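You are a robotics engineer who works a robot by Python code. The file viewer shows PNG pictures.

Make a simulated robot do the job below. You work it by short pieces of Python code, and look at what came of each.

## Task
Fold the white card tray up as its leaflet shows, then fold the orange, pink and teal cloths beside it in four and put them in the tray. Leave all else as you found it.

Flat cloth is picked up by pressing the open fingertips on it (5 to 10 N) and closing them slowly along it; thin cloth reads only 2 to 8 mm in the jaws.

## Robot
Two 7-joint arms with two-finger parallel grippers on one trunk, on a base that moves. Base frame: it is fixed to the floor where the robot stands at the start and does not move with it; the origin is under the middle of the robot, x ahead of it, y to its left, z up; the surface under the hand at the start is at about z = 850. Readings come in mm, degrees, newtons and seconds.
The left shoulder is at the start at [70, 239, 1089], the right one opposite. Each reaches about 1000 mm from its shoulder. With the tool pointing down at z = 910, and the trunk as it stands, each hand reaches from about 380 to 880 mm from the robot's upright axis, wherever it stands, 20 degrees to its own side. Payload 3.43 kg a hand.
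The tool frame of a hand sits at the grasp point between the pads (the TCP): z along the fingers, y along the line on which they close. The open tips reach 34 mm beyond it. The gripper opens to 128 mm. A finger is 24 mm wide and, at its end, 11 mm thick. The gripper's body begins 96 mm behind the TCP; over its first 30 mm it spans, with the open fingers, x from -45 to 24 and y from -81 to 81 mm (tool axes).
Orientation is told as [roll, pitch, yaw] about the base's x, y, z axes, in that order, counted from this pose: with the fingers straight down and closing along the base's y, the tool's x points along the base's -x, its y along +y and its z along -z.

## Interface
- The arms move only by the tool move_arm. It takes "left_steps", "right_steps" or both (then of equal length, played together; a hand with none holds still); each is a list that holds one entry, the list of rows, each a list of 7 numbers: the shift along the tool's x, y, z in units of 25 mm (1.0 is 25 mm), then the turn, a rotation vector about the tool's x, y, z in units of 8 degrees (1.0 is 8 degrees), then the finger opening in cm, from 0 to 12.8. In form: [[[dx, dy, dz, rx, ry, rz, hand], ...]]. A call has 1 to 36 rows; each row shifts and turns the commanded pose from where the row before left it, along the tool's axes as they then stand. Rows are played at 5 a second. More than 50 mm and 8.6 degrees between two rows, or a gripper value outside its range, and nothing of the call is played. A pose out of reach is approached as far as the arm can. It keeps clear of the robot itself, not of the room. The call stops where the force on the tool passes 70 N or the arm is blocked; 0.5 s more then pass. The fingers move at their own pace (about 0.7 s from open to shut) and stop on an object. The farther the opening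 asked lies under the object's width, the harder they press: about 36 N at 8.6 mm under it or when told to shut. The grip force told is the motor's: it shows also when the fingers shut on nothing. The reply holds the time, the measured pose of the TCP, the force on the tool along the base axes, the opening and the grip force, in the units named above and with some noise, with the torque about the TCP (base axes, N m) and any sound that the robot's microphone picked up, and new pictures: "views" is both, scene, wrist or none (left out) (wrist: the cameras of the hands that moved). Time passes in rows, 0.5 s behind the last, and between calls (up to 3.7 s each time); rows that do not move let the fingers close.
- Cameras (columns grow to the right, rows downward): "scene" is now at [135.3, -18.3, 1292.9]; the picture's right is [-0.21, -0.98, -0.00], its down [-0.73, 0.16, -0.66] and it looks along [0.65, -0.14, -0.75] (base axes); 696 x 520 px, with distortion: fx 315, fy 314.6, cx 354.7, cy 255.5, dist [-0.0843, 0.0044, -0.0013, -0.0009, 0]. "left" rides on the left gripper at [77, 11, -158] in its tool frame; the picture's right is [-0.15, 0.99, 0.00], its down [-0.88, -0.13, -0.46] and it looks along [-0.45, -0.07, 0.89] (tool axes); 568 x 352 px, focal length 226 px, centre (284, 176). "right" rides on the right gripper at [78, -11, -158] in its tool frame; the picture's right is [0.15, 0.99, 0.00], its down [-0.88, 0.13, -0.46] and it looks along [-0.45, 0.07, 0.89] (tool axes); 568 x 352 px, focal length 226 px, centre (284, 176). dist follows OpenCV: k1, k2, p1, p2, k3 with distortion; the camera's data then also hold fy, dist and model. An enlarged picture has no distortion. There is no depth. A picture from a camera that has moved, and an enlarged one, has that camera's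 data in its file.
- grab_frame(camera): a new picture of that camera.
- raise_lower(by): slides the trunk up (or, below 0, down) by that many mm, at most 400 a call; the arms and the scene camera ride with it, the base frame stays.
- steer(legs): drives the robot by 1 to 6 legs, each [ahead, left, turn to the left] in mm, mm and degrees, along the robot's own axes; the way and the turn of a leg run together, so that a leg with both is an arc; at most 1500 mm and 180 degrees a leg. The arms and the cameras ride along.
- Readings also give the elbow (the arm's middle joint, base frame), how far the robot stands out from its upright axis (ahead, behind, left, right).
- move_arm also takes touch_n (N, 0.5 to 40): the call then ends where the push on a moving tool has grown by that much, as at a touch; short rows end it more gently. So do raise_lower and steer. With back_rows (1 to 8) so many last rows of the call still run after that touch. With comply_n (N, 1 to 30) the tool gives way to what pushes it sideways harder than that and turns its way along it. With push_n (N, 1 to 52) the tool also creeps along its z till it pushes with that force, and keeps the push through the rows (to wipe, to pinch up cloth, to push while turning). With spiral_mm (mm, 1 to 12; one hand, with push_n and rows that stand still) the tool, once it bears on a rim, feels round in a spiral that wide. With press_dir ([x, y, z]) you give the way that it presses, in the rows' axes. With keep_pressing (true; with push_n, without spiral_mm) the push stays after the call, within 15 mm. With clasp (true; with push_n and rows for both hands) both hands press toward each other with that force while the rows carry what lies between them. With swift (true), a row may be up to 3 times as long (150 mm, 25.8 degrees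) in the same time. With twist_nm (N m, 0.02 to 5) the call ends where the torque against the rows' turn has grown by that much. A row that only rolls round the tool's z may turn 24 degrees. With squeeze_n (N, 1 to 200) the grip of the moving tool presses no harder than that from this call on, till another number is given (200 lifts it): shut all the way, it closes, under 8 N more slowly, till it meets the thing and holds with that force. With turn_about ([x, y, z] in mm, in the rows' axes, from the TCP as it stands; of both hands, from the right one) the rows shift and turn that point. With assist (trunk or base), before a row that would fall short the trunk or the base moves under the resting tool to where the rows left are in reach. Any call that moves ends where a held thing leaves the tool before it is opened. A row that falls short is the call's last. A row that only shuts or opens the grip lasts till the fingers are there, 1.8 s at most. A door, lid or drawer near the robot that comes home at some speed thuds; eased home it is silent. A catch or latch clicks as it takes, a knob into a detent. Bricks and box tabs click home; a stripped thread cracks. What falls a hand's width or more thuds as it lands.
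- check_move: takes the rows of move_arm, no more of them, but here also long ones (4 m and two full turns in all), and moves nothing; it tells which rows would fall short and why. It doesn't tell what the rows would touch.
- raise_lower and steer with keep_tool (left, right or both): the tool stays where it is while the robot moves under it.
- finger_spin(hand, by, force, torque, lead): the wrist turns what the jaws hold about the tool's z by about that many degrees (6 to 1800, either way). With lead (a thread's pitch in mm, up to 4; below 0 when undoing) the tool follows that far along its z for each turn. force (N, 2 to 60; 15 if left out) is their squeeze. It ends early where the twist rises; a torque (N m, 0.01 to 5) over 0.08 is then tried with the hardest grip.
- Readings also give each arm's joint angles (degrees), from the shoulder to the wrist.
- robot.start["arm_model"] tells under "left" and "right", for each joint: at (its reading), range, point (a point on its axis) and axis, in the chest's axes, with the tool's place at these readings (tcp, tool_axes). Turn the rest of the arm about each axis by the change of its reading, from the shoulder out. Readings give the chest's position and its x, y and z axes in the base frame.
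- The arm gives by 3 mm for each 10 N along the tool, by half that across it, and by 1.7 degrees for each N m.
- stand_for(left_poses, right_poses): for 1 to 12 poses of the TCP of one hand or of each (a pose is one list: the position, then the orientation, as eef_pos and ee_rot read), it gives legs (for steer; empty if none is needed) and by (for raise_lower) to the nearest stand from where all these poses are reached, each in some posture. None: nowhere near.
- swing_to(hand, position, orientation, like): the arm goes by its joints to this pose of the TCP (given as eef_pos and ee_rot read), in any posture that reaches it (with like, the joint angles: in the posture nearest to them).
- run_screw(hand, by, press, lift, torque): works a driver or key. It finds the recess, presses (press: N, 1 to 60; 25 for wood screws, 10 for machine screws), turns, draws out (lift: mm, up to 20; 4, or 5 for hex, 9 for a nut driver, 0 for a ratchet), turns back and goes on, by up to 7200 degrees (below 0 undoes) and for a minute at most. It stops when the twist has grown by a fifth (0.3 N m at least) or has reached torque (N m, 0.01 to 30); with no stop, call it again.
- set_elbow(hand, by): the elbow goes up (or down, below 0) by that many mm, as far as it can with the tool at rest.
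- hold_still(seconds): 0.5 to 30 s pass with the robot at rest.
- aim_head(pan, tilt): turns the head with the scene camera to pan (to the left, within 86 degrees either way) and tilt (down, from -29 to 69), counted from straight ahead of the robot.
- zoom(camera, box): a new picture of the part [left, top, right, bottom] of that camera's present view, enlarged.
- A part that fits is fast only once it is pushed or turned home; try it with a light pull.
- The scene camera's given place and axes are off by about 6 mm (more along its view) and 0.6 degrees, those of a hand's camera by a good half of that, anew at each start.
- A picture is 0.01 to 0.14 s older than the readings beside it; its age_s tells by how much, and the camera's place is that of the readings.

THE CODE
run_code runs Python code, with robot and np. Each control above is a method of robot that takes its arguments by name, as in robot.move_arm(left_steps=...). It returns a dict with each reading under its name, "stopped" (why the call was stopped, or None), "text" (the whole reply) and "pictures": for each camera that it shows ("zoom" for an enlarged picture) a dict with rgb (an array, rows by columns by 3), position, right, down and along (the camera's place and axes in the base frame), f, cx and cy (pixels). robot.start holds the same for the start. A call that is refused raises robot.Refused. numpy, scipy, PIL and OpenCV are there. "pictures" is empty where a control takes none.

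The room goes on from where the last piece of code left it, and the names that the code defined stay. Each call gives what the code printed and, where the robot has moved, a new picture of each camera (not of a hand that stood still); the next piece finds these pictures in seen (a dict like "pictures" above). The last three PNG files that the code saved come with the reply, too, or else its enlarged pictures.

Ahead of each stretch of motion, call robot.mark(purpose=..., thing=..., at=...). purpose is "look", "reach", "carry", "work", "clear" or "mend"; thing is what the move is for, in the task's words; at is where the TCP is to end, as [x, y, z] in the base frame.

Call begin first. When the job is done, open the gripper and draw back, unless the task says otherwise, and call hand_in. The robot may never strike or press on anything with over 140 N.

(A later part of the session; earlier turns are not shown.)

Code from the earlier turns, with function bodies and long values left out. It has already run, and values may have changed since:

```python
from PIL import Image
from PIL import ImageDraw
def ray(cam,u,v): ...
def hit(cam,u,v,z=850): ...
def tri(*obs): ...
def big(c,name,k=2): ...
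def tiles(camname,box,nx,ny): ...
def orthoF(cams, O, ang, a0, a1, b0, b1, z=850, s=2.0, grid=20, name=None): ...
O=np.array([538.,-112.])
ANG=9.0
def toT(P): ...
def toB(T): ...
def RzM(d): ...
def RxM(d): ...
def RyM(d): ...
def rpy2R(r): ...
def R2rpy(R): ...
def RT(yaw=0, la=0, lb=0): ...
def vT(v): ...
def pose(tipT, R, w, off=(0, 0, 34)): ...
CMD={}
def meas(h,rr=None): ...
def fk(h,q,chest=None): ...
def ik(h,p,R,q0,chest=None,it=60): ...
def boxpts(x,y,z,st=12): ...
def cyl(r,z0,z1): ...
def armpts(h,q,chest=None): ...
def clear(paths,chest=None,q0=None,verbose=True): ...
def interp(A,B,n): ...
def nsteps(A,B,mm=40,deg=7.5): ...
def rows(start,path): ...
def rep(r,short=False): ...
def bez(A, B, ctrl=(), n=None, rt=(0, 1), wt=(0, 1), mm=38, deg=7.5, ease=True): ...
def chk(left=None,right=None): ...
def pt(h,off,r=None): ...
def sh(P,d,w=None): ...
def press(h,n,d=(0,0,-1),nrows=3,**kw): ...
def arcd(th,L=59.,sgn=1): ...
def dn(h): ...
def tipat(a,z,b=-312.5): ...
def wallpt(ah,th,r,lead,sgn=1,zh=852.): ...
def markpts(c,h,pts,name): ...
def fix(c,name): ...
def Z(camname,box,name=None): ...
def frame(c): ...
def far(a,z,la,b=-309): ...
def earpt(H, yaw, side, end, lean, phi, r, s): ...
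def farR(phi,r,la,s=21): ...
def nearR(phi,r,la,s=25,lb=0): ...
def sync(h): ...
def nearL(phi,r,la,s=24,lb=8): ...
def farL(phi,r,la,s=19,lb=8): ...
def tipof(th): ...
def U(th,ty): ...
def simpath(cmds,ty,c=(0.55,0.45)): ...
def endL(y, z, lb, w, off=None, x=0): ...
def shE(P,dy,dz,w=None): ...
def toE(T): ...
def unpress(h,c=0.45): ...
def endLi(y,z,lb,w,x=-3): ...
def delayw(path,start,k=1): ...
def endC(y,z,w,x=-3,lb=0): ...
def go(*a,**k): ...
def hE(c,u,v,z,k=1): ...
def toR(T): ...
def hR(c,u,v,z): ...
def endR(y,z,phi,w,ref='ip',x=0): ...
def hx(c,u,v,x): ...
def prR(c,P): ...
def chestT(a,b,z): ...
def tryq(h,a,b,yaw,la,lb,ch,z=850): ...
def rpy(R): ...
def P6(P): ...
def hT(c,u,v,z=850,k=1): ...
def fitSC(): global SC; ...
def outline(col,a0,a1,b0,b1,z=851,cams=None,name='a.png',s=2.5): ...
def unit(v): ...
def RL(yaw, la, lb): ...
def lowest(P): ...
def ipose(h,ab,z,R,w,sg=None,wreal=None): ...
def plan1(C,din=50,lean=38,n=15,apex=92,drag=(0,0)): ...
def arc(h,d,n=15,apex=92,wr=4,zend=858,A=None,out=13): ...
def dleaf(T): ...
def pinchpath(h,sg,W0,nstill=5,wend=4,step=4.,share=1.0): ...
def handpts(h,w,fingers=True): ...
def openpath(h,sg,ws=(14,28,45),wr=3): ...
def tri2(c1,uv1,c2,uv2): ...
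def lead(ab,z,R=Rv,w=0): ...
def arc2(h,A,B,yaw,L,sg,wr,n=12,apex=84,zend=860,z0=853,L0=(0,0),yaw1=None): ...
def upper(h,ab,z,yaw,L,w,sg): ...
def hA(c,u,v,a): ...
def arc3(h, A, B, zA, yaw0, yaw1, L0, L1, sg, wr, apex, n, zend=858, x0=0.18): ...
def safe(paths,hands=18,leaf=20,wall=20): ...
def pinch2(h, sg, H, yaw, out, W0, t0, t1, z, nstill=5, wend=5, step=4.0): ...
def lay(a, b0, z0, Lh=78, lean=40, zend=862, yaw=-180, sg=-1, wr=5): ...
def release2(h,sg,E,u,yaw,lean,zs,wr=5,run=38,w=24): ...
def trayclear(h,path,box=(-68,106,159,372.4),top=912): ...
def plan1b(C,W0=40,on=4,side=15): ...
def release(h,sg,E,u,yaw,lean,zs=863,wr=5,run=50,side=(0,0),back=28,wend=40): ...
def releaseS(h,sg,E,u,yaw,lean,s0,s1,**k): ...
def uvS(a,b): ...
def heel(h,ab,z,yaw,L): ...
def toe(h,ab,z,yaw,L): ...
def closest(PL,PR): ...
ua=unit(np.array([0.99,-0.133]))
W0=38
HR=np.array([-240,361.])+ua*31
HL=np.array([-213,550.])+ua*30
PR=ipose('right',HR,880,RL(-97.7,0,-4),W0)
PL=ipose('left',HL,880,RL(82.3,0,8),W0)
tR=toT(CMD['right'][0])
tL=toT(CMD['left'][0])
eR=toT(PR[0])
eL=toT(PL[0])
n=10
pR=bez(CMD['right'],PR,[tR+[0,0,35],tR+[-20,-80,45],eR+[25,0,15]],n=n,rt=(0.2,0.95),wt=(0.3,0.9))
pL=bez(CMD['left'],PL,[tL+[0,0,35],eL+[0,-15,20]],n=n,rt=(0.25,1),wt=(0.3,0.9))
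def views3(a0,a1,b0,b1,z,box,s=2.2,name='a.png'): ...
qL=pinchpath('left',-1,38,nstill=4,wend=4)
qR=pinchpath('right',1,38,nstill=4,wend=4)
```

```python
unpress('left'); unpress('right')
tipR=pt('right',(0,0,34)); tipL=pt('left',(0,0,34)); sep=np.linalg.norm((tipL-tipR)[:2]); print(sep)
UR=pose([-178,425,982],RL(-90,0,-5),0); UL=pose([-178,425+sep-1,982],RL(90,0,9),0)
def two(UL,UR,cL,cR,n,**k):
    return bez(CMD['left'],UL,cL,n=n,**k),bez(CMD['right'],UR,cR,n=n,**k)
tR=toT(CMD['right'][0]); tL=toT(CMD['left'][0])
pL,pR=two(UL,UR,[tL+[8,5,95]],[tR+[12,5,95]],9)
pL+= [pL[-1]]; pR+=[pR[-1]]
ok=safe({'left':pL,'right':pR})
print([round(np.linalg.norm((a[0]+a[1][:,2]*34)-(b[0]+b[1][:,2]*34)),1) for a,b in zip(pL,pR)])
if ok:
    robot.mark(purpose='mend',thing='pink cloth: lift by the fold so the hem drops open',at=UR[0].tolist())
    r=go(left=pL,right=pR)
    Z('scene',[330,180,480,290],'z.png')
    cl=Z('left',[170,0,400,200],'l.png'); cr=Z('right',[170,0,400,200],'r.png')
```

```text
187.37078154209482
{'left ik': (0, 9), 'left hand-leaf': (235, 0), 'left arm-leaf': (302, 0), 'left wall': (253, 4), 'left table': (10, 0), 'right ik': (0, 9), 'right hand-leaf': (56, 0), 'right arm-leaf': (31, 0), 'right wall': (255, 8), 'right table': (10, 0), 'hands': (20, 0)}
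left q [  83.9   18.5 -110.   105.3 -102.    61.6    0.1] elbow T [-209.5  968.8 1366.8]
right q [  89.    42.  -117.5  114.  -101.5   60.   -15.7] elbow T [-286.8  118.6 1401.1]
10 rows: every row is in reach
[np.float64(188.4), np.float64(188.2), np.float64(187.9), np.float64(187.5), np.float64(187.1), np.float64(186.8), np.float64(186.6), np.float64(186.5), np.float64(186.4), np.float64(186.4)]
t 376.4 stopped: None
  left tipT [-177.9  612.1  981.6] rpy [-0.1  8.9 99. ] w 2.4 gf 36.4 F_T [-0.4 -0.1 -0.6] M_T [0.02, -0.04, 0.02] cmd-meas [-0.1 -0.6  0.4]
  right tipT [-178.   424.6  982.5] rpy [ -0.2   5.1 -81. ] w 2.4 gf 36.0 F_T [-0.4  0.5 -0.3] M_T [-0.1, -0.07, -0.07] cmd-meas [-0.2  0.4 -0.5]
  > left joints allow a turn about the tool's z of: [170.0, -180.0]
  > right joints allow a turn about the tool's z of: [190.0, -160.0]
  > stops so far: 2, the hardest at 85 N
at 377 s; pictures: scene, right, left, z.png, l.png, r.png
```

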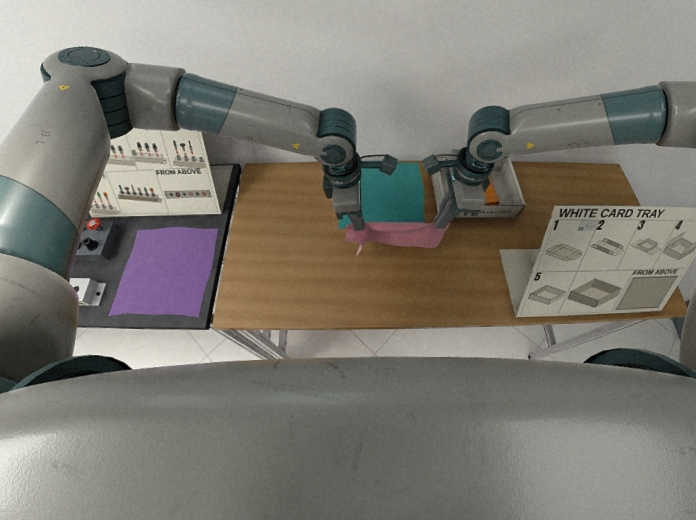

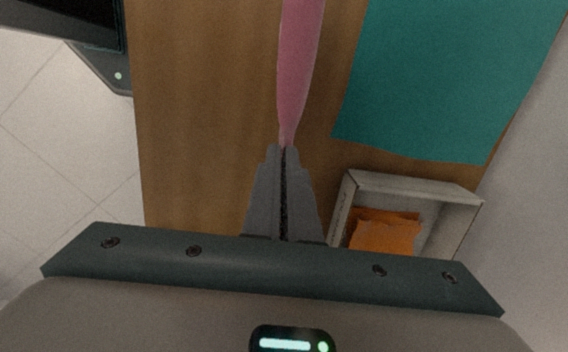

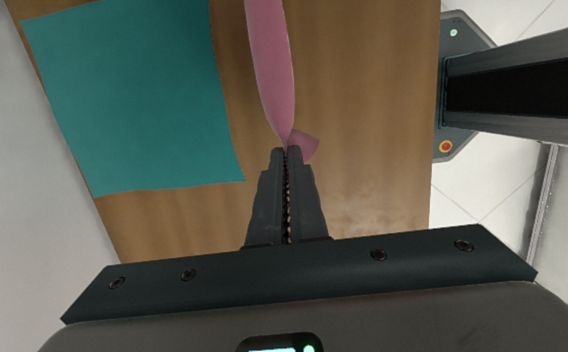

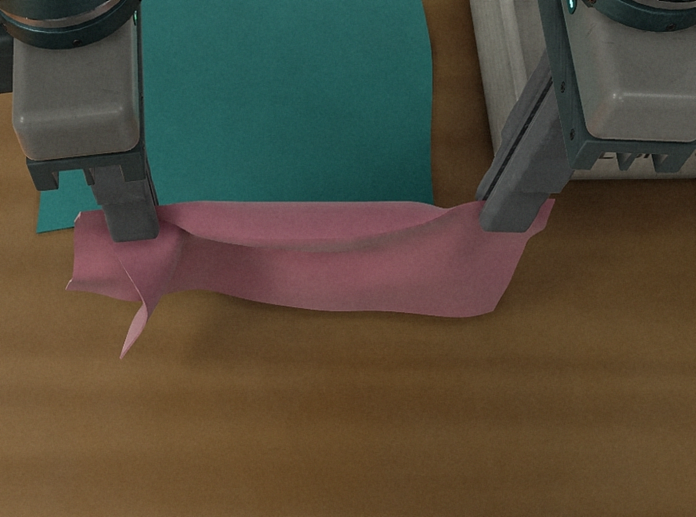

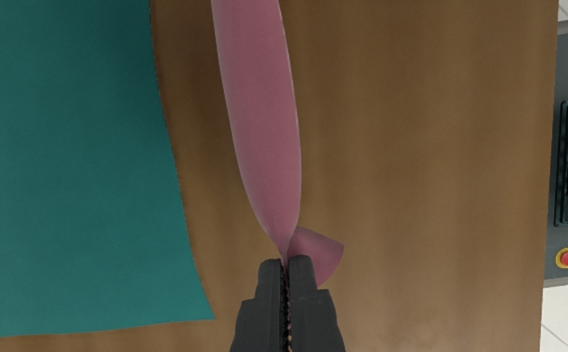

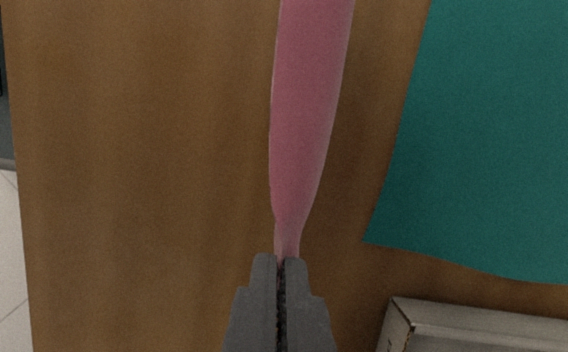

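```python
cs=Z('scene',[335,215,395,262],'a.png')
cs2=Z('scene',[385,210,455,260],'b.png')
cl=Z('left',[250,100,350,175],'l.png')
```

```text
at 377 s; pictures: a.png, b.png, l.png
```

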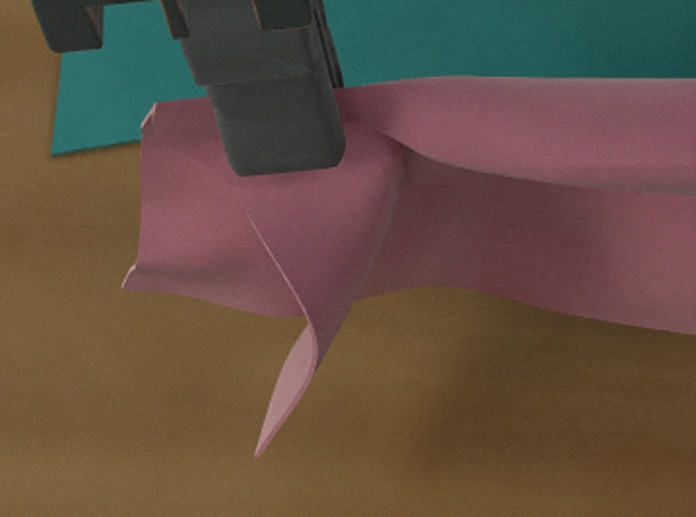

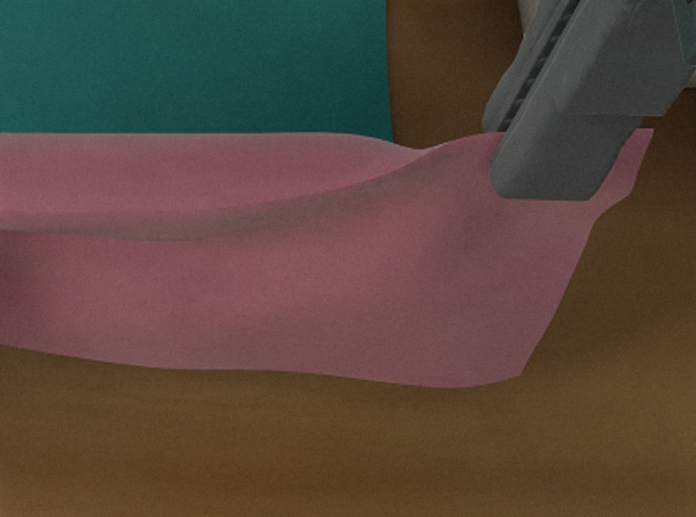

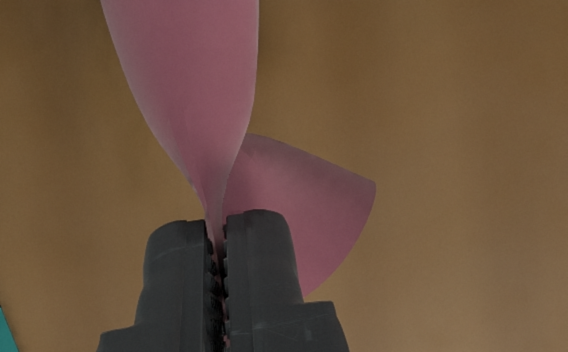

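```python
def hA(c,u,v,a):
    p0=toT(c['position']); p1=toT(c['position']+unit(ray(c,u,v))*500); return np.round(p0+(p1-p0)*(a-p0[0])/(p1[0]-p0[0]),1)
for a in(-170,-178,-186):
    print(a,'far corner',hA(cs,123,287,a),hA(cs,137,263,a),'top',hA(cs,155,103,a),'edge',hA(cs,290,316,a),hA(cs,430,287,a),hA(cs,690,333,a),'|',hA(cs2,200,368,a),hA(cs2,460,387,a),hA(cs2,520,375,a))
for z in(865,875,885): print(z,'flap corner',hT(cs,258,457,z),hT(cs,317,365,z),'left cam',hT(cl,375,182,z),hT(cl,247,133,z),hT(cl,303,295,z))
print(toT(cs['position']),toT(cl['position']))
```

```text
-170 far corner [-170.   650.8  897. ] [-170.   647.2  908. ] top [-170.   640.9  975.9] edge [-170.   611.5  881.7] [-170.   578.6  894.5] [-170.   514.7  870. ] | [-170.   489.6  865.3] [-170.   416.1  851.9] [-170.   401.   858.2]
-178 far corner [-178.   650.3  910.9] [-178.   646.7  921.7] top [-178.   640.6  988.2] edge [-178.   611.7  896. ] [-178.   579.5  908.5] [-178.   516.8  884.5] | [-178.   492.2  879.8] [-178.   420.2  866.7] [-178.   405.4  872.9]
-186 far corner [-186.   649.7  924.8] [-186.   646.2  935.4] top [-186.   640.2 1000.6] edge [-186.   612.   910.2] [-186.   580.4  922.4] [-186.   519.   898.9] | [-186.   494.9  894.3] [-186.   424.3  881.5] [-186.   409.8  887.6]
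865 flap corner [-199.1  619.7  865. ] [-174.3  605.   865. ] left cam [-220.2  618.5  865. ] [-184.4  598.7  865. ] [-194.8  650.1  865. ]
875 flap corner [-204.2  619.8  875. ] [-179.8  605.2  875. ] left cam [-219.2  616.8  875. ] [-184.5  597.7  875. ] [-194.6  647.4  875. ]
885 flap corner [-209.3  619.8  885. ] [-185.2  605.5  885. ] left cam [-218.2  615.1  885. ] [-184.6  596.6  885. ] [-194.4  644.7  885. ]
[-574.9  623.5 1601.1] [-188.1  564.6 1183.9]
at 377 s; pictures: none, as the robot has not moved
```

```python
sep2=186.4
LAY=[(-176,432,966,0),(-178,438,944,2),(-192,436,926,6),(-214,430,912,10),(-240,421,898,14),(-264,413,883,18),(-283,407,869,22),(-292,405,861,24)]
pR=[pose([a,b,z],RL(-90,-l,-5),0) for a,b,z,l in LAY]; pL=[pose([a,b+sep2,z],RL(90,-l,9),0) for a,b,z,l in LAY]
print([round(lowest((P[0],P[1],3)),1) for P in pR],[round(lowest((P[0],P[1],3)),1) for P in pL])
def openfrom(P,sg,ws=(16,28),wr=3):
    y=P[1][:,1]*sg; return [(P[0]-y*(w-wr)/2,P[1],float(w)) for w in ws]
oR=openfrom(pR[-1],-1); oL=openfrom(pL[-1],1)
oR+=[sh(oR[-1],d) for d in((-10,0,10),(-20,0,28),(-24,0,52))]; oL+=[sh(oL[-1],d) for d in((-10,0,10),(-20,0,28),(-24,0,52))]
print([round(lowest(P),1) for P in oR],[round(lowest(P),1) for P in oL])
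ok=safe({'left':pL+oL,'right':pR+oR})
```

```text
[np.float64(965.0), np.float64(942.5), np.float64(923.7), np.float64(908.8), np.float64(893.9), np.float64(878.1), np.float64(863.3), np.float64(854.9)] [np.float64(964.1), np.float64(941.7), np.float64(922.8), np.float64(908.0), np.float64(893.1), np.float64(877.3), np.float64(862.5), np.float64(854.1)]
[np.float64(854.9), np.float64(854.9), np.float64(864.9), np.float64(882.9), np.float64(906.9)] [np.float64(854.1), np.float64(854.1), np.float64(864.1), np.float64(882.1), np.float64(906.1)]
{'left ik': (0, 12), 'left hand-leaf': (298, 9), 'left arm-leaf': (296, 9), 'left wall': (253, 0), 'left table': (4, 8), 'right ik': (-37, 7), 'right hand-leaf': (114, 9), 'right arm-leaf': (98, 4), 'right wall': (253, 0), 'right table': (5, 9), 'hands': (21, 7)}
left q [  67.3    9.7 -120.2  127.8 -153.4   88.1   40.7] elbow T [-232.1  906.4 1241.6]
right q [  32.4   55.3  -82.2  140.7 -164.    81.6   -4.7] elbow T [-473.5   50.4 1195. ]
13 rows: right hand would fall short: row 8 (row 8: joint 5 at its end (1 is at the shoulder); short by 12.0 mm and 2.0 degrees; another posture of the arm reaches the last pose; with assist the robot looks for a place from which the rows are in reach)
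at 377 s; pictures: scene
```

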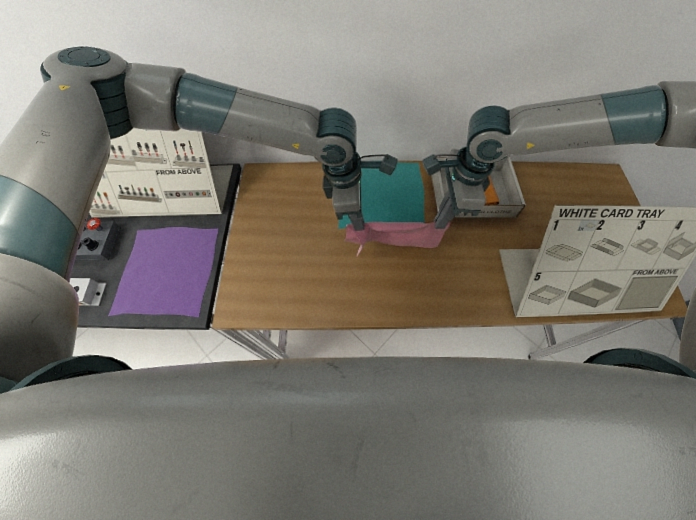

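```python
LAY=[(-168,432,968,0),(-158,440,946,0),(-166,440,927,2),(-186,434,912,5),(-212,426,897,8),(-237,418,882,11),(-257,412,868,14),(-267,410,859,16)]
pR=[pose([a,b,z],RL(-90,-l,-5),0) for a,b,z,l in LAY]; pL=[pose([a,b+sep2,z],RL(90,-l,9),0) for a,b,z,l in LAY]
print([round(float(lowest((P[0],P[1],3))),1) for P in pR],[round(float(lowest((P[0],P[1],3))),1) for P in pL])
oR=openfrom(pR[-1],-1); oL=openfrom(pL[-1],1)
def back(P,yaw,lb): 
    t=toT(P[0]+P[1][:,2]*34)
    return [pose(t+d,RL(yaw,-l,lb),P[2]) for d,l in(((-12,0,8),14),((-22,0,24),10),((-25,0,48),5))]
oR+=back(oR[-1],-90,-5); oL+=back(oL[-1],90,9)
print([round(float(lowest(P)),1) for P in oR],[round(float(lowest(P)),1) for P in oL])
ok=safe({'left':pL+oL,'right':pR+oR})
if ok:
    robot.mark(purpose='mend',thing='pink cloth: lay the strip down flat',at=pR[-1][0].tolist())
    r=go(left=pL,right=pR)
    Z('scene',[320,215,470,320],'z.png')
```

```text
[967.0, 945.0, 925.5, 909.9, 894.2, 878.6, 863.9, 854.5] [966.1, 944.1, 924.7, 909.0, 893.4, 877.8, 863.1, 853.7]
[854.5, 854.5, 863.4, 881.1, 907.2] [853.7, 853.7, 862.5, 880.2, 906.4]
{'left ik': (0, 12), 'left hand-leaf': (293, 9), 'left arm-leaf': (296, 8), 'left wall': (235, 1), 'left table': (4, 9), 'right ik': (0, 12), 'right hand-leaf': (115, 9), 'right arm-leaf': (84, 5), 'right wall': (235, 1), 'right table': (5, 9), 'hands': (22, 6)}
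left q [  74.2   15.  -115.7  117.6 -127.2   65.9   23.9] elbow T [-217.9  944.3 1293.2]
right q [  78.2   46.9 -123.1  128.5 -131.2   59.9    4.9] elbow T [-319.4   89.6 1339.9]
13 rows: every row is in reach
t 379.4 stopped: None
  left tipT [-266.9  597.4  858.9] rpy [-16.1   9.   97.7] w 2.4 gf 35.9 F_T [-0.3  0.  -0.7] M_T [0.01, -0.05, 0.01] cmd-meas [-0.1 -1.1  0.1]
  right tipT [-267.8  410.   860. ] rpy [ 16.    4.9 -80.2] w 2.4 gf 36.1 F_T [ 0.2 -1.1  0.3] M_T [0.19, 0.08, 0.05] cmd-meas [ 0.8  0.  -1. ]
  > left joints allow a turn about the tool's z of: [230.0, -190.0]
  > right joints allow a turn about the tool's z of: [230.0, -210.0]
  > stops so far: 2, the hardest at 85 N
at 379 s; pictures: scene, right, left, z.png
```

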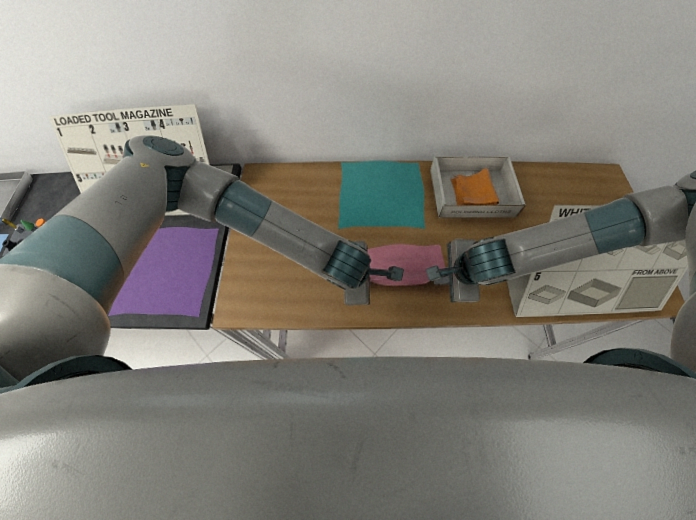

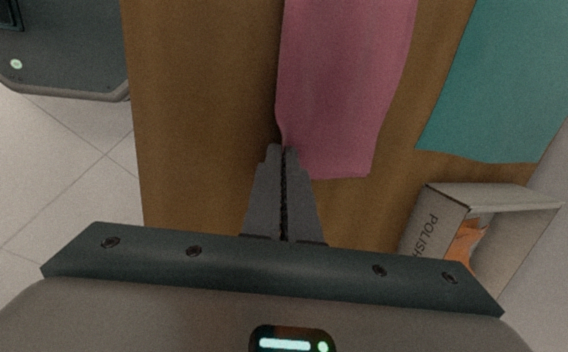

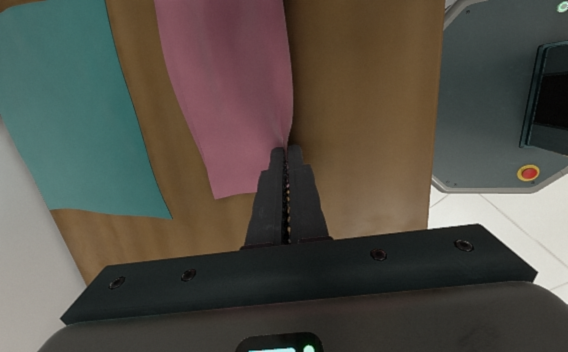

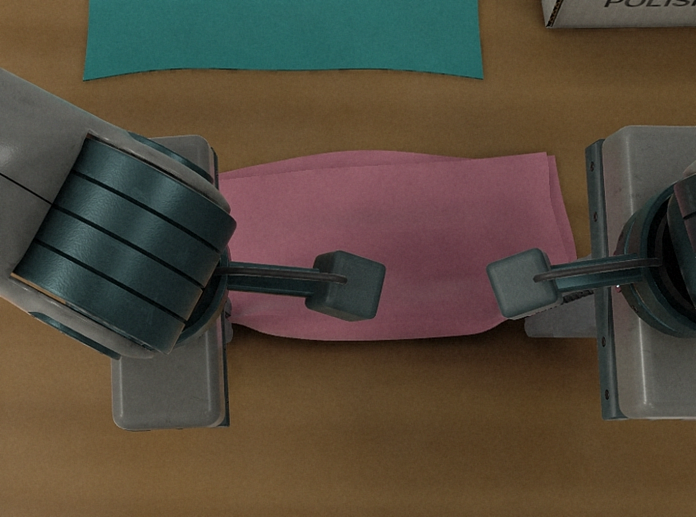

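```python
views3(-320,-140,360,670,853,[340,225,470,310])
W0=44
PR=ipose('right',(-224,425),880,RL(-180,0,-2),W0,sg=-1)
print('tool y in T',vT(PR[1][:,1]))
tR=toT(oR[-2][0]); tL=toT(oL[-2][0])
PL=pose([-190,880,965],RL(90,0,6),28)
n=14
pR=oR[:-1]+bez(oR[-2],PR,[tR+[-8,-5,35],toT(PR[0])+[0,0,35]],n=n,wt=(0.2,0.8))
pL=oL[:-1]+bez(oL[-2],PL,[tL+[-8,10,60]],n=n)
print(max(nsteps(x,y,45,8.3) for p,h in((pR,'right'),(pL,'left')) for x,y in zip([CMD[h]]+p[:-1],p)))
ok=safe({'left':pL,'right':pR})
```

```text
tool y in T [ 0. -1. -0.]
1
{'left ik': (0, 17), 'left hand-leaf': (182, 17), 'left arm-leaf': (277, 17), 'left wall': (267, 17), 'left table': (4, 1), 'right ik': (0, 17), 'right hand-leaf': (75, 13), 'right arm-leaf': (56, 17), 'right wall': (277, 17), 'right table': (5, 1), 'hands': (19, 5)}
left q [  90.3   49.2 -122.9  115.  -102.4   55.   -21.5] elbow T [-319.4 1168.8 1405.8]
right q [  64.    45.6 -101.4  113.  -119.4   69.    74.1] elbow T [-336.   100.2 1274.4]
18 rows: every row is in reach
at 379 s; pictures: scene, a.png
```

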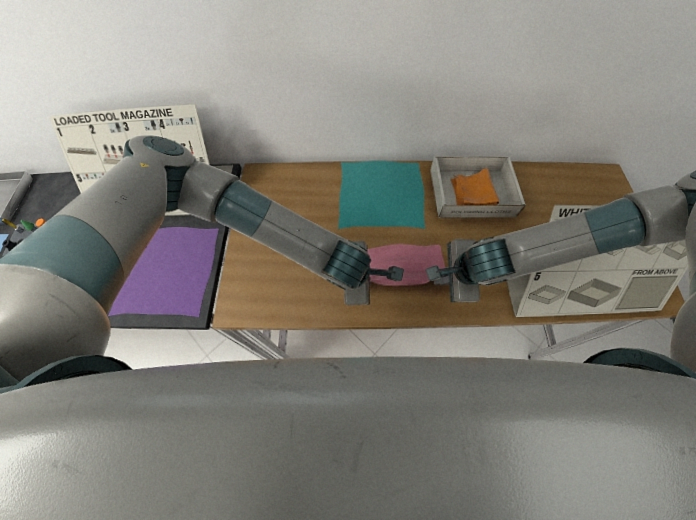

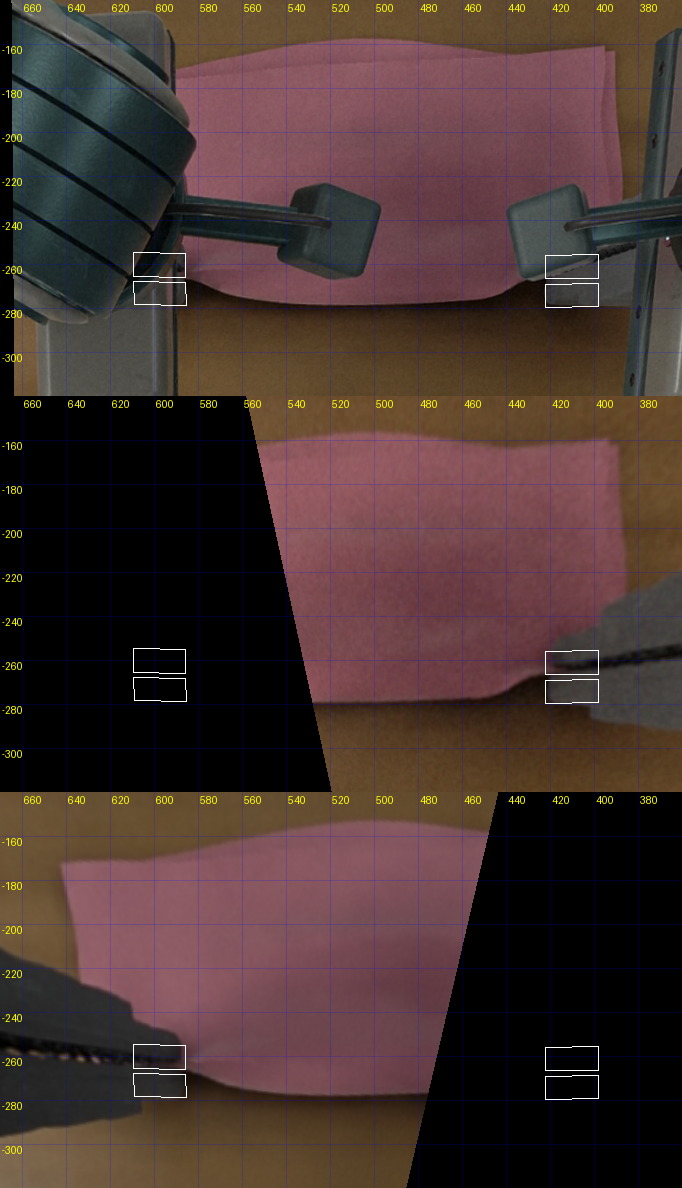

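```python
A=np.array([-222,430.]); B=np.array([-226,592.])
arc=arc2('right',A,B,-180,(0,42),-1,5,n=12,apex=80,zend=861,L0=(0,-2))
for cand in([-190,880,965],[-120,820,965],[-60,780,965],[-20,760,960],[0,740,950]):
    PLc=pose(cand,RL(90,0,4),44)
    res,_=clear({'left':[PLc]*len(arc),'right':arc},q0={'left':[84,18,-110,105,-102,61,0],'right':[64,45.6,-101,113,-119,69,74]},verbose=False)
    print(cand,res['hands'],res['left arm-leaf'],res['left ik'],res['right ik'],res['left wall'])
```

```text
[-190, 880, 965] (18, 9) (280, 0) (0, 11) (0, 11) (267, 0)
[-120, 820, 965] (5, 11) (252, 0) (0, 11) (0, 11) (197, 11)
[-60, 780, 965] (23, 11) (237, 0) (0, 11) (0, 11) (137, 0)
[-20, 760, 960] (40, 9) (228, 11) (0, 11) (0, 11) (97, 11)
[0, 740, 950] (43, 9) (229, 11) (0, 11) (0, 11) (77, 11)
at 379 s; pictures: none, as the robot has not moved
```

```python
PR=ipose('right',(-222,429),880,RL(-180,0,-2),W0,sg=-1)
PL=pose([0,745,950],RL(90,0,4),44)
pR=oR[:-1]+bez(oR[-2],PR,[tR+[-8,-5,35],toT(PR[0])+[0,0,35]],n=14,rt=(0.05,1),wt=(0.2,0.8))
pL=oL[:-1]+bez(oL[-2],PL,[tL+[-8,40,70]],n=14)
print(max(nsteps(x,y,48,8.4) for p,h in((pR,'right'),(pL,'left')) for x,y in zip([CMD[h]]+p[:-1],p)))
ok=safe({'left':pL,'right':pR})
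if ok:
    robot.mark(purpose='reach',thing='pink cloth: let go of the fold and go to its right end',at=PR[0].tolist())
    r=go(left=pL,right=pR)
    views3(-320,-140,360,670,853,[340,225,470,310])
```

```text
1
{'left ik': (0, 17), 'left hand-leaf': (204, 17), 'left arm-leaf': (226, 17), 'left wall': (77, 17), 'left table': (4, 1), 'right ik': (0, 17), 'right hand-leaf': (78, 12), 'right arm-leaf': (57, 17), 'right wall': (275, 17), 'right table': (5, 1), 'hands': (22, 0)}
left q [  82.7   20.8 -111.    71.6  -86.4   62.4  -39.2] elbow T [-214.2  985.5 1358.3]
right q [  64.    45.  -101.4  112.6 -119.3   69.2   74.3] elbow T [-333.2  103.5 1273.6]
18 rows: every row is in reach
t 384.1 stopped: None
  left tipT [  0.  746.6 949.9] rpy [ 0.1  4.  99. ] w 44.3 gf 0.1 F_T [-0.6 -0.4 -0.3] M_T [0.09, -0.09, 0.02] cmd-meas [-0.1 -1.6  0.1]
  right tipT [-222.   407.1  879.6] rpy [  -1.9   -0.3 -171. ] w 44.3 gf 0.1 F_T [-0.3  0.1  0.4] M_T [-0.05, -0.04, -0.02] cmd-meas [-0.2 -0.2 -0.4]
  > left joints allow a turn about the tool's z of: [130.0, -210.0]
  > right joints allow a turn about the tool's z of: [140.0, -260.0]
  > stops so far: 2, the hardest at 85 N
at 384 s; pictures: scene, right, left, a.png
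```

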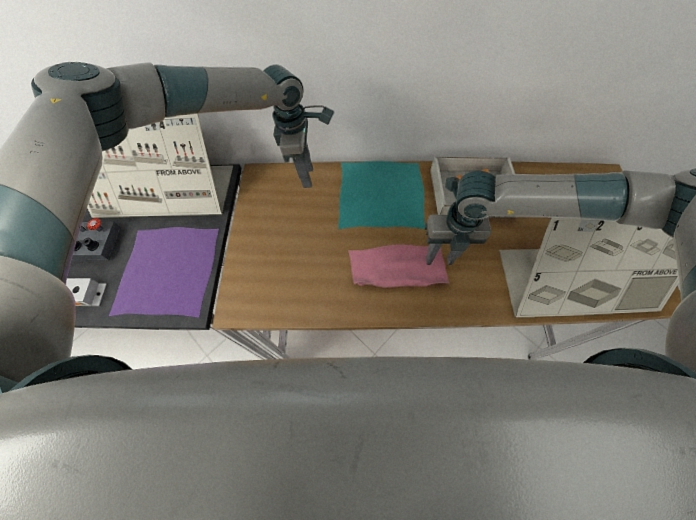

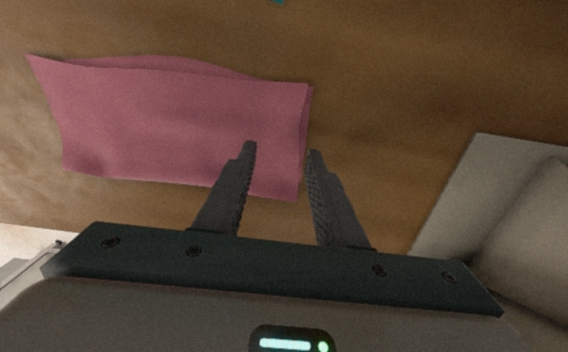

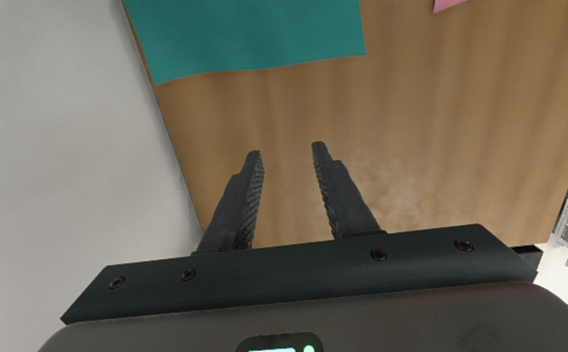

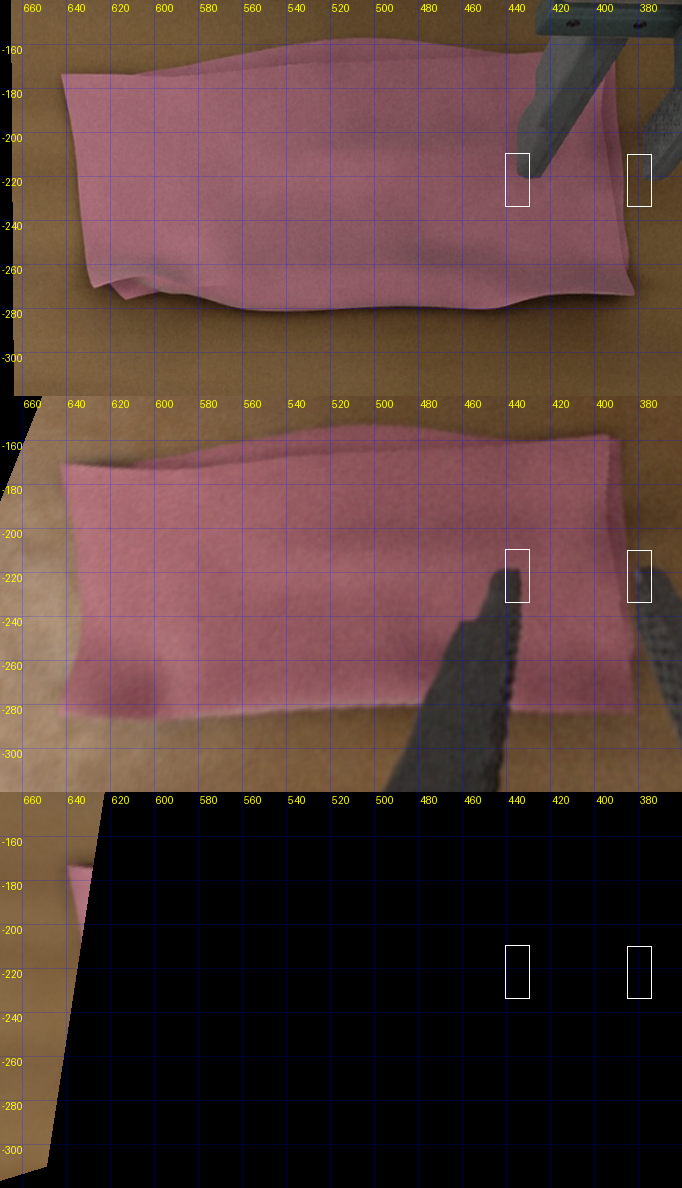

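```python
cs=Z('scene',[340,242,400,292],'a.png')
cr=Z('right',[15,40,160,190],'b.png')
cl=Z('left',[400,0,500,50],'c.png')
```

```text
at 384 s; pictures: a.png, b.png, c.png
```

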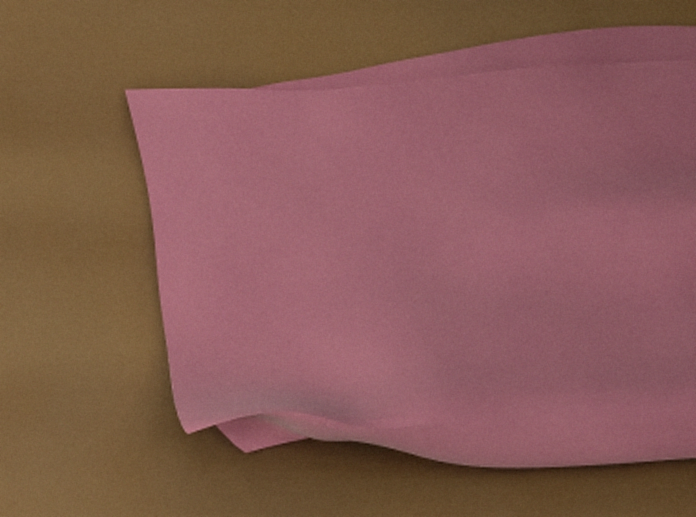

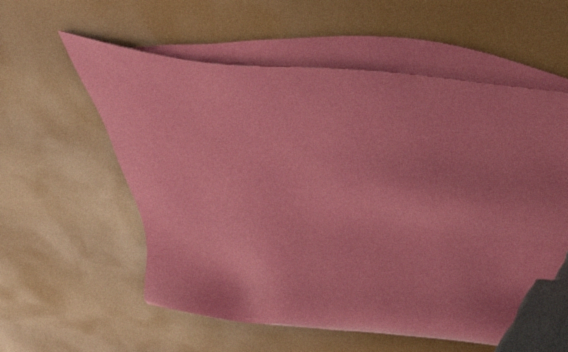

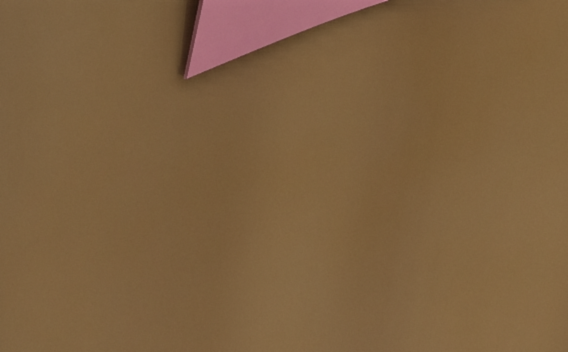

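```python
W0=37; H=np.array([-219.5,421.]); yw=-176.; out=np.array([np.sin(np.radians(4)),-np.cos(np.radians(4))])
P0=ipose('right',H,862,RL(yw,*(out*1.5)),W0,sg=-1)
robot.mark(purpose='reach',thing='pink cloth: right end',at=sh(P0,(0,0,-9))[0].tolist())
r=go(right=interp(CMD['right'],P0,3),show=False)
q=pinch2('right',-1,H,yw,out,W0,1.5,2.5,862,nstill=4,wend=5)
robot.mark(purpose='work',thing='pink cloth: pinch the right end',at=sh(q[-1],(0,0,-9))[0].tolist())
r=go(right=q,push_n=8)
cr=Z('right',[200,80,370,200],'r.png'); cs=Z('scene',[400,235,460,295],'a.png')
```

```text
t 388.3 stopped: None
  left tipT [ -0.3 745.9 949.9] rpy [ 0.  4. 99.] w 44.3 gf 0.0 F_T [-0.5 -0.2 -0.5] M_T [0.04, -0.09, 0.03] cmd-meas [ 0.3 -0.9  0.1]
  right tipT [-218.6  418.4  851.5] rpy [  -2.1    0.  -167.1] w 3.0 gf 3.8 F_T [-0.  -1.9  6.8] M_T [-0.09, -0.03, -0.01] cmd-meas [0. 0. 0.]
  > right joints allow a turn about the tool's z of: [110.0, -260.0]
  > stops so far: 2, the hardest at 85 N
at 388 s; pictures: scene, right, r.png, a.png
```

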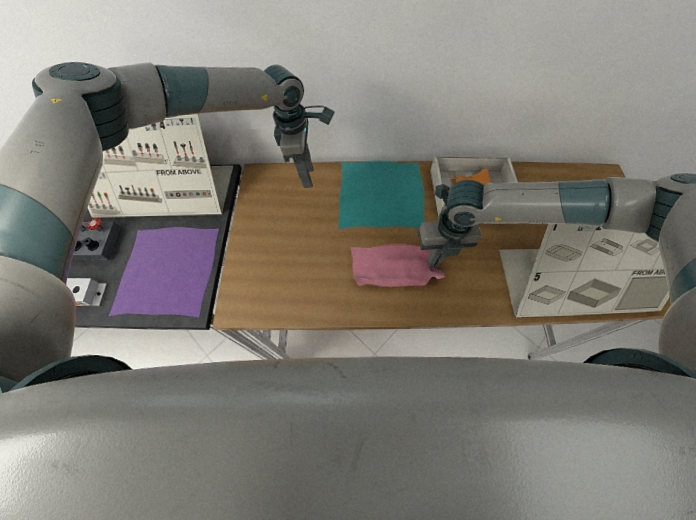

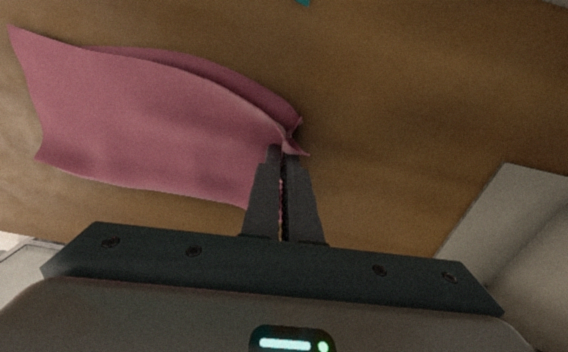

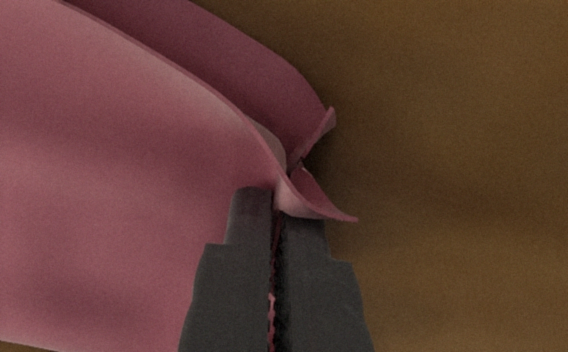

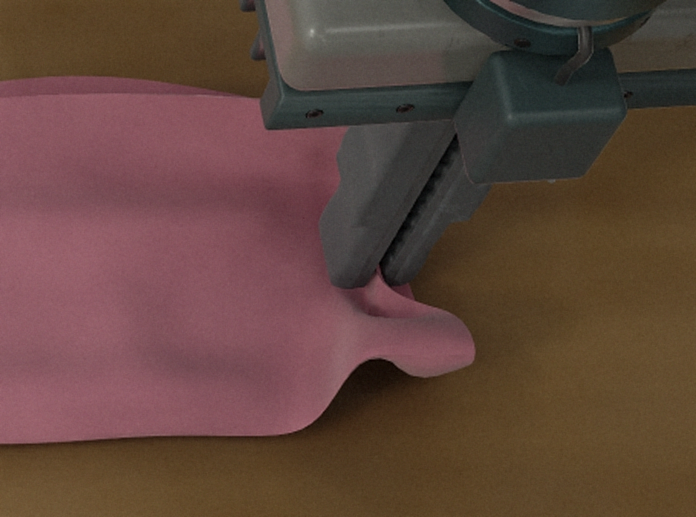

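```python
C=outline('pink',-310,-140,360,670,853)
print(pt('right',(0,0,34)))
```

```text
pink {'FL': [-164.6, 635.0], 'FR': [-175.8, 421.4], 'NL': [-274.6, 617.0], 'NR': [-256.2, 393.0]} area cm2 237
[-218.6  418.4  851.5]
at 388 s; pictures: a.png
```

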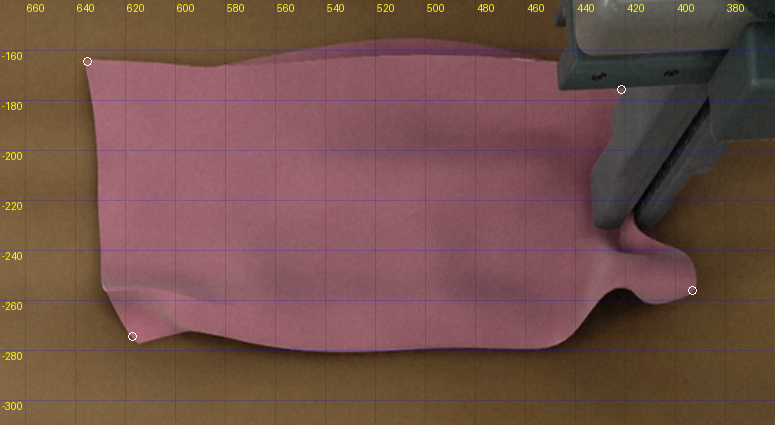

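```python
unpress('right')
A=pt('right',(0,-1.5,34))[:2]; B=np.array([-219.5,596.])
arc=arc2('right',A,B,-176,(0,42),-1,3,n=12,apex=78,zend=860,L0=out*2.2,yaw1=-180)
print([np.round(toT(P[0]+P[1][:,2]*34)).tolist() for P in arc])
ok=safe({'right':arc})
if ok:
    robot.mark(purpose='work',thing='pink cloth: second fold',at=arc[-1][0].tolist())
    r=go(right=arc[:5])
    cr=Z('right',[150,40,400,220],'r.png'); cs=Z('scene',[345,215,455,300],'a.png')
```

```text
[[-219.0, 425.0, 868.0], [-219.0, 435.0, 885.0], [-219.0, 450.0, 902.0], [-219.0, 467.0, 918.0], [-219.0, 486.0, 928.0], [-219.0, 506.0, 931.0], [-219.0, 527.0, 928.0], [-219.0, 546.0, 918.0], [-219.0, 563.0, 903.0], [-219.0, 578.0, 886.0], [-219.0, 588.0, 869.0], [-220.0, 595.0, 868.0]]
{'left ik': (0, 0), 'left hand-leaf': (204, 0), 'left arm-leaf': (225, 0), 'left wall': (77, 0), 'left table': (99, 0), 'right ik': (0, 11), 'right hand-leaf': (107, 0), 'right arm-leaf': (54, 0), 'right wall': (271, 0), 'right table': (11, 11), 'hands': (38, 9)}
right q [  62.2   -7.9 -111.7   71.  -113.3  108.2   88.9] elbow T [-255.6  473.3 1216.2]
12 rows: every row is in reach
t 390.4 stopped: None
  left tipT [  0.  746.7 949.8] rpy [ 0.1  4.1 99. ] w 44.3 gf 0.0 F_T [-0.6  0.1 -0.7] M_T [-0.01, -0.09, 0.01] cmd-meas [-0.1 -1.7  0.2]
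  right tipT [-220.1  485.8  928.1] rpy [  10.8   -0.7 -168.5] w 2.4 gf 35.7 F_T [ 1.8 -0.7  0.6] M_T [0.21, 0.32, -0.08] cmd-meas [ 1.1  0.4 -0.4]
  > right joints allow a turn about the tool's z of: [100.0, -270.0]
  > stops so far: 2, the hardest at 85 N
at 390 s; pictures: scene, right, r.png, a.png
```

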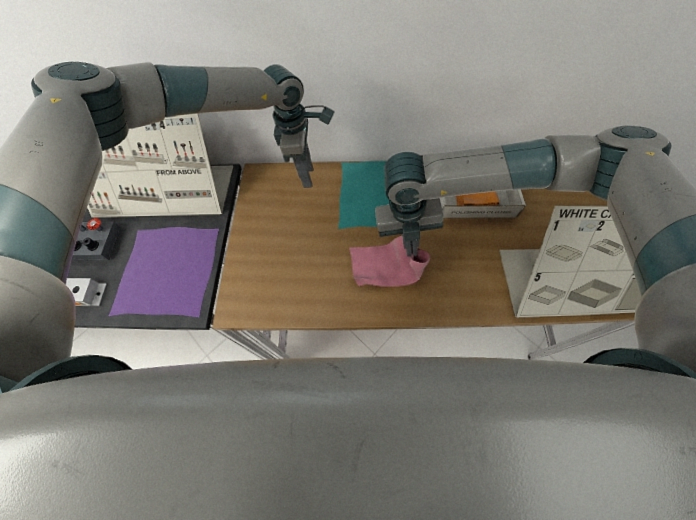

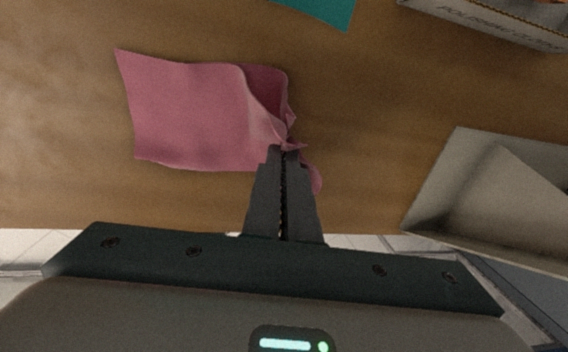

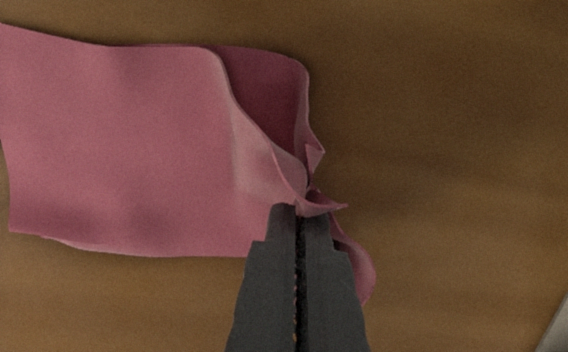

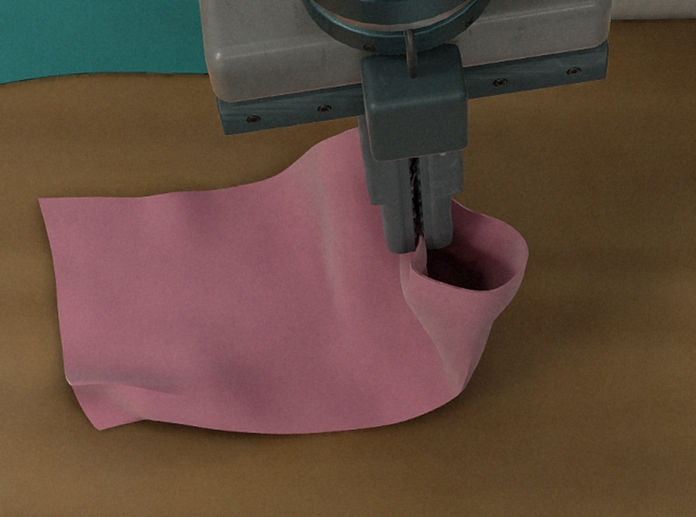

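```python
cr=Z('right',[245,85,335,195],'r.png'); cs=Z('scene',[398,238,438,280],'a.png')
```

```text
at 390 s; pictures: r.png, a.png
```

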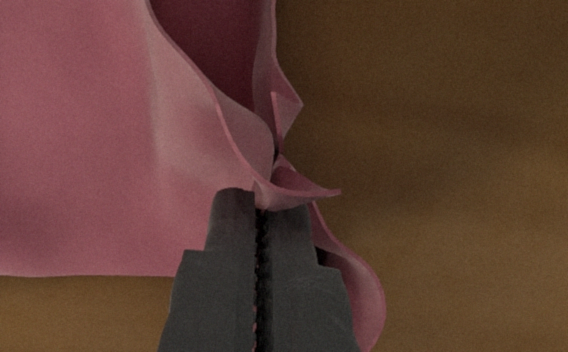

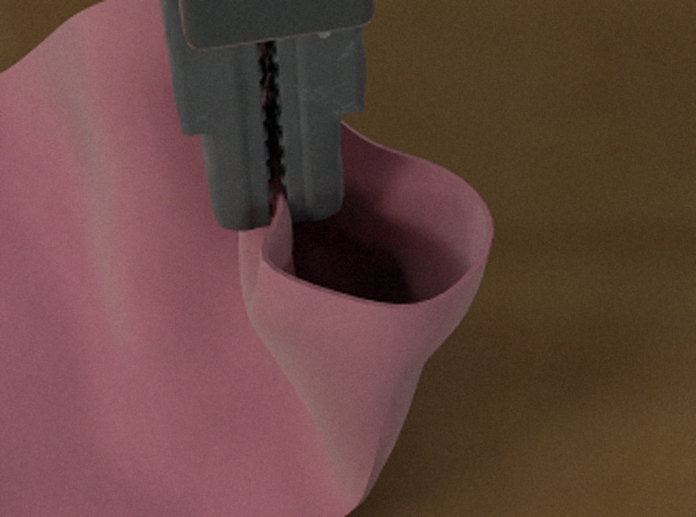

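```python
r=go(right=arc[5:9])
cr=Z('right',[170,40,400,220],'r.png'); cs=Z('scene',[335,215,445,300],'a.png')
```

```text
t 392.3 stopped: None
  left tipT [ -0.1 747.4 949.7] rpy [ 0.1  4.1 99. ] w 44.3 gf 0.0 F_T [-0.4  0.3 -0.2] M_T [-0.04, -0.03, 0.02] cmd-meas [ 0.  -2.5  0.3]
  right tipT [-220.2  563.3  903.9] rpy [  27.4   -0.5 -169.9] w 2.4 gf 35.8 F_T [ 3.7 -2.1  1. ] M_T [0.5, 0.62, -0.34] cmd-meas [ 0.9  0.1 -0.9]
  > right joints allow a turn about the tool's z of: [80.0, -270.0]
  > stops so far: 2, the hardest at 85 N
at 393 s; pictures: scene, right, r.png, a.png
```

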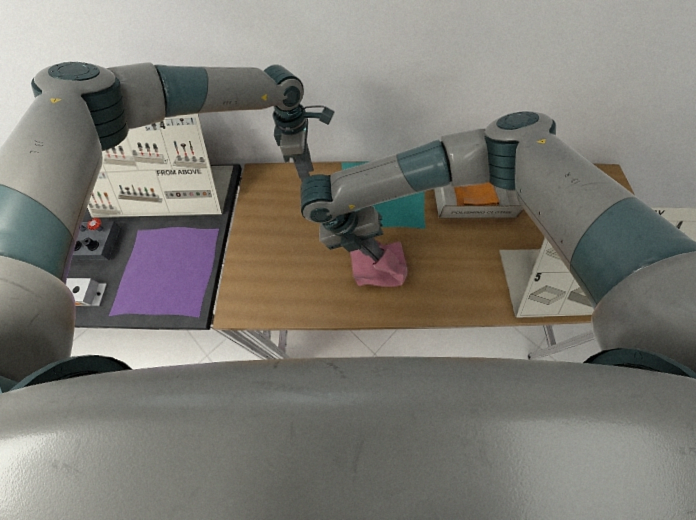

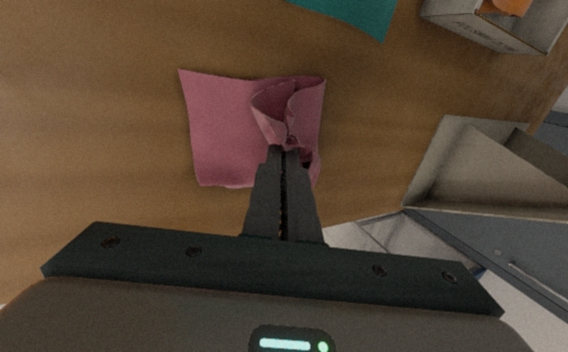

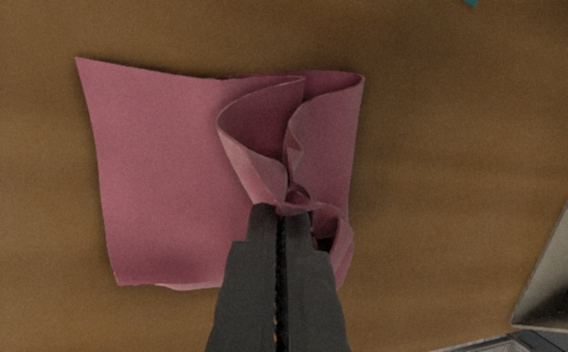

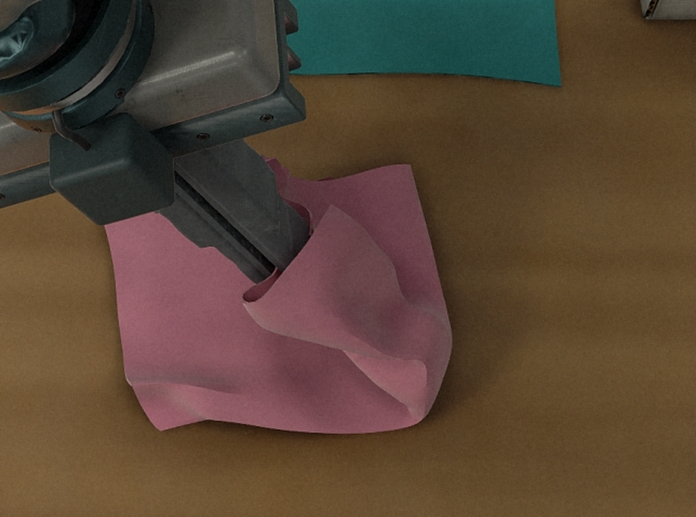

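```python
r=go(right=arc[9:])
cr=Z('right',[190,40,400,220],'r.png'); cs=Z('scene',[335,225,430,300],'a.png')
```

```text
t 393.8 stopped: None
  left tipT [ -0.1 747.  949.8] rpy [ 0.   4.1 99. ] w 44.3 gf 0.1 F_T [-0.  -0.1 -0.3] M_T [0.04, 0.01, 0.01] cmd-meas [ 0.1 -2.1  0.2]
  right tipT [-220.6  594.1  869.2] rpy [  41.5   -0.3 -170.8] w 2.4 gf 35.6 F_T [ 5.9 -3.8  1.8] M_T [0.79, 0.82, -0.74] cmd-meas [ 1.1  1.  -1.1]
  > right joints allow a turn about the tool's z of: [80.0, -260.0]
  > stops so far: 2, the hardest at 85 N
at 394 s; pictures: scene, right, r.png, a.png
```

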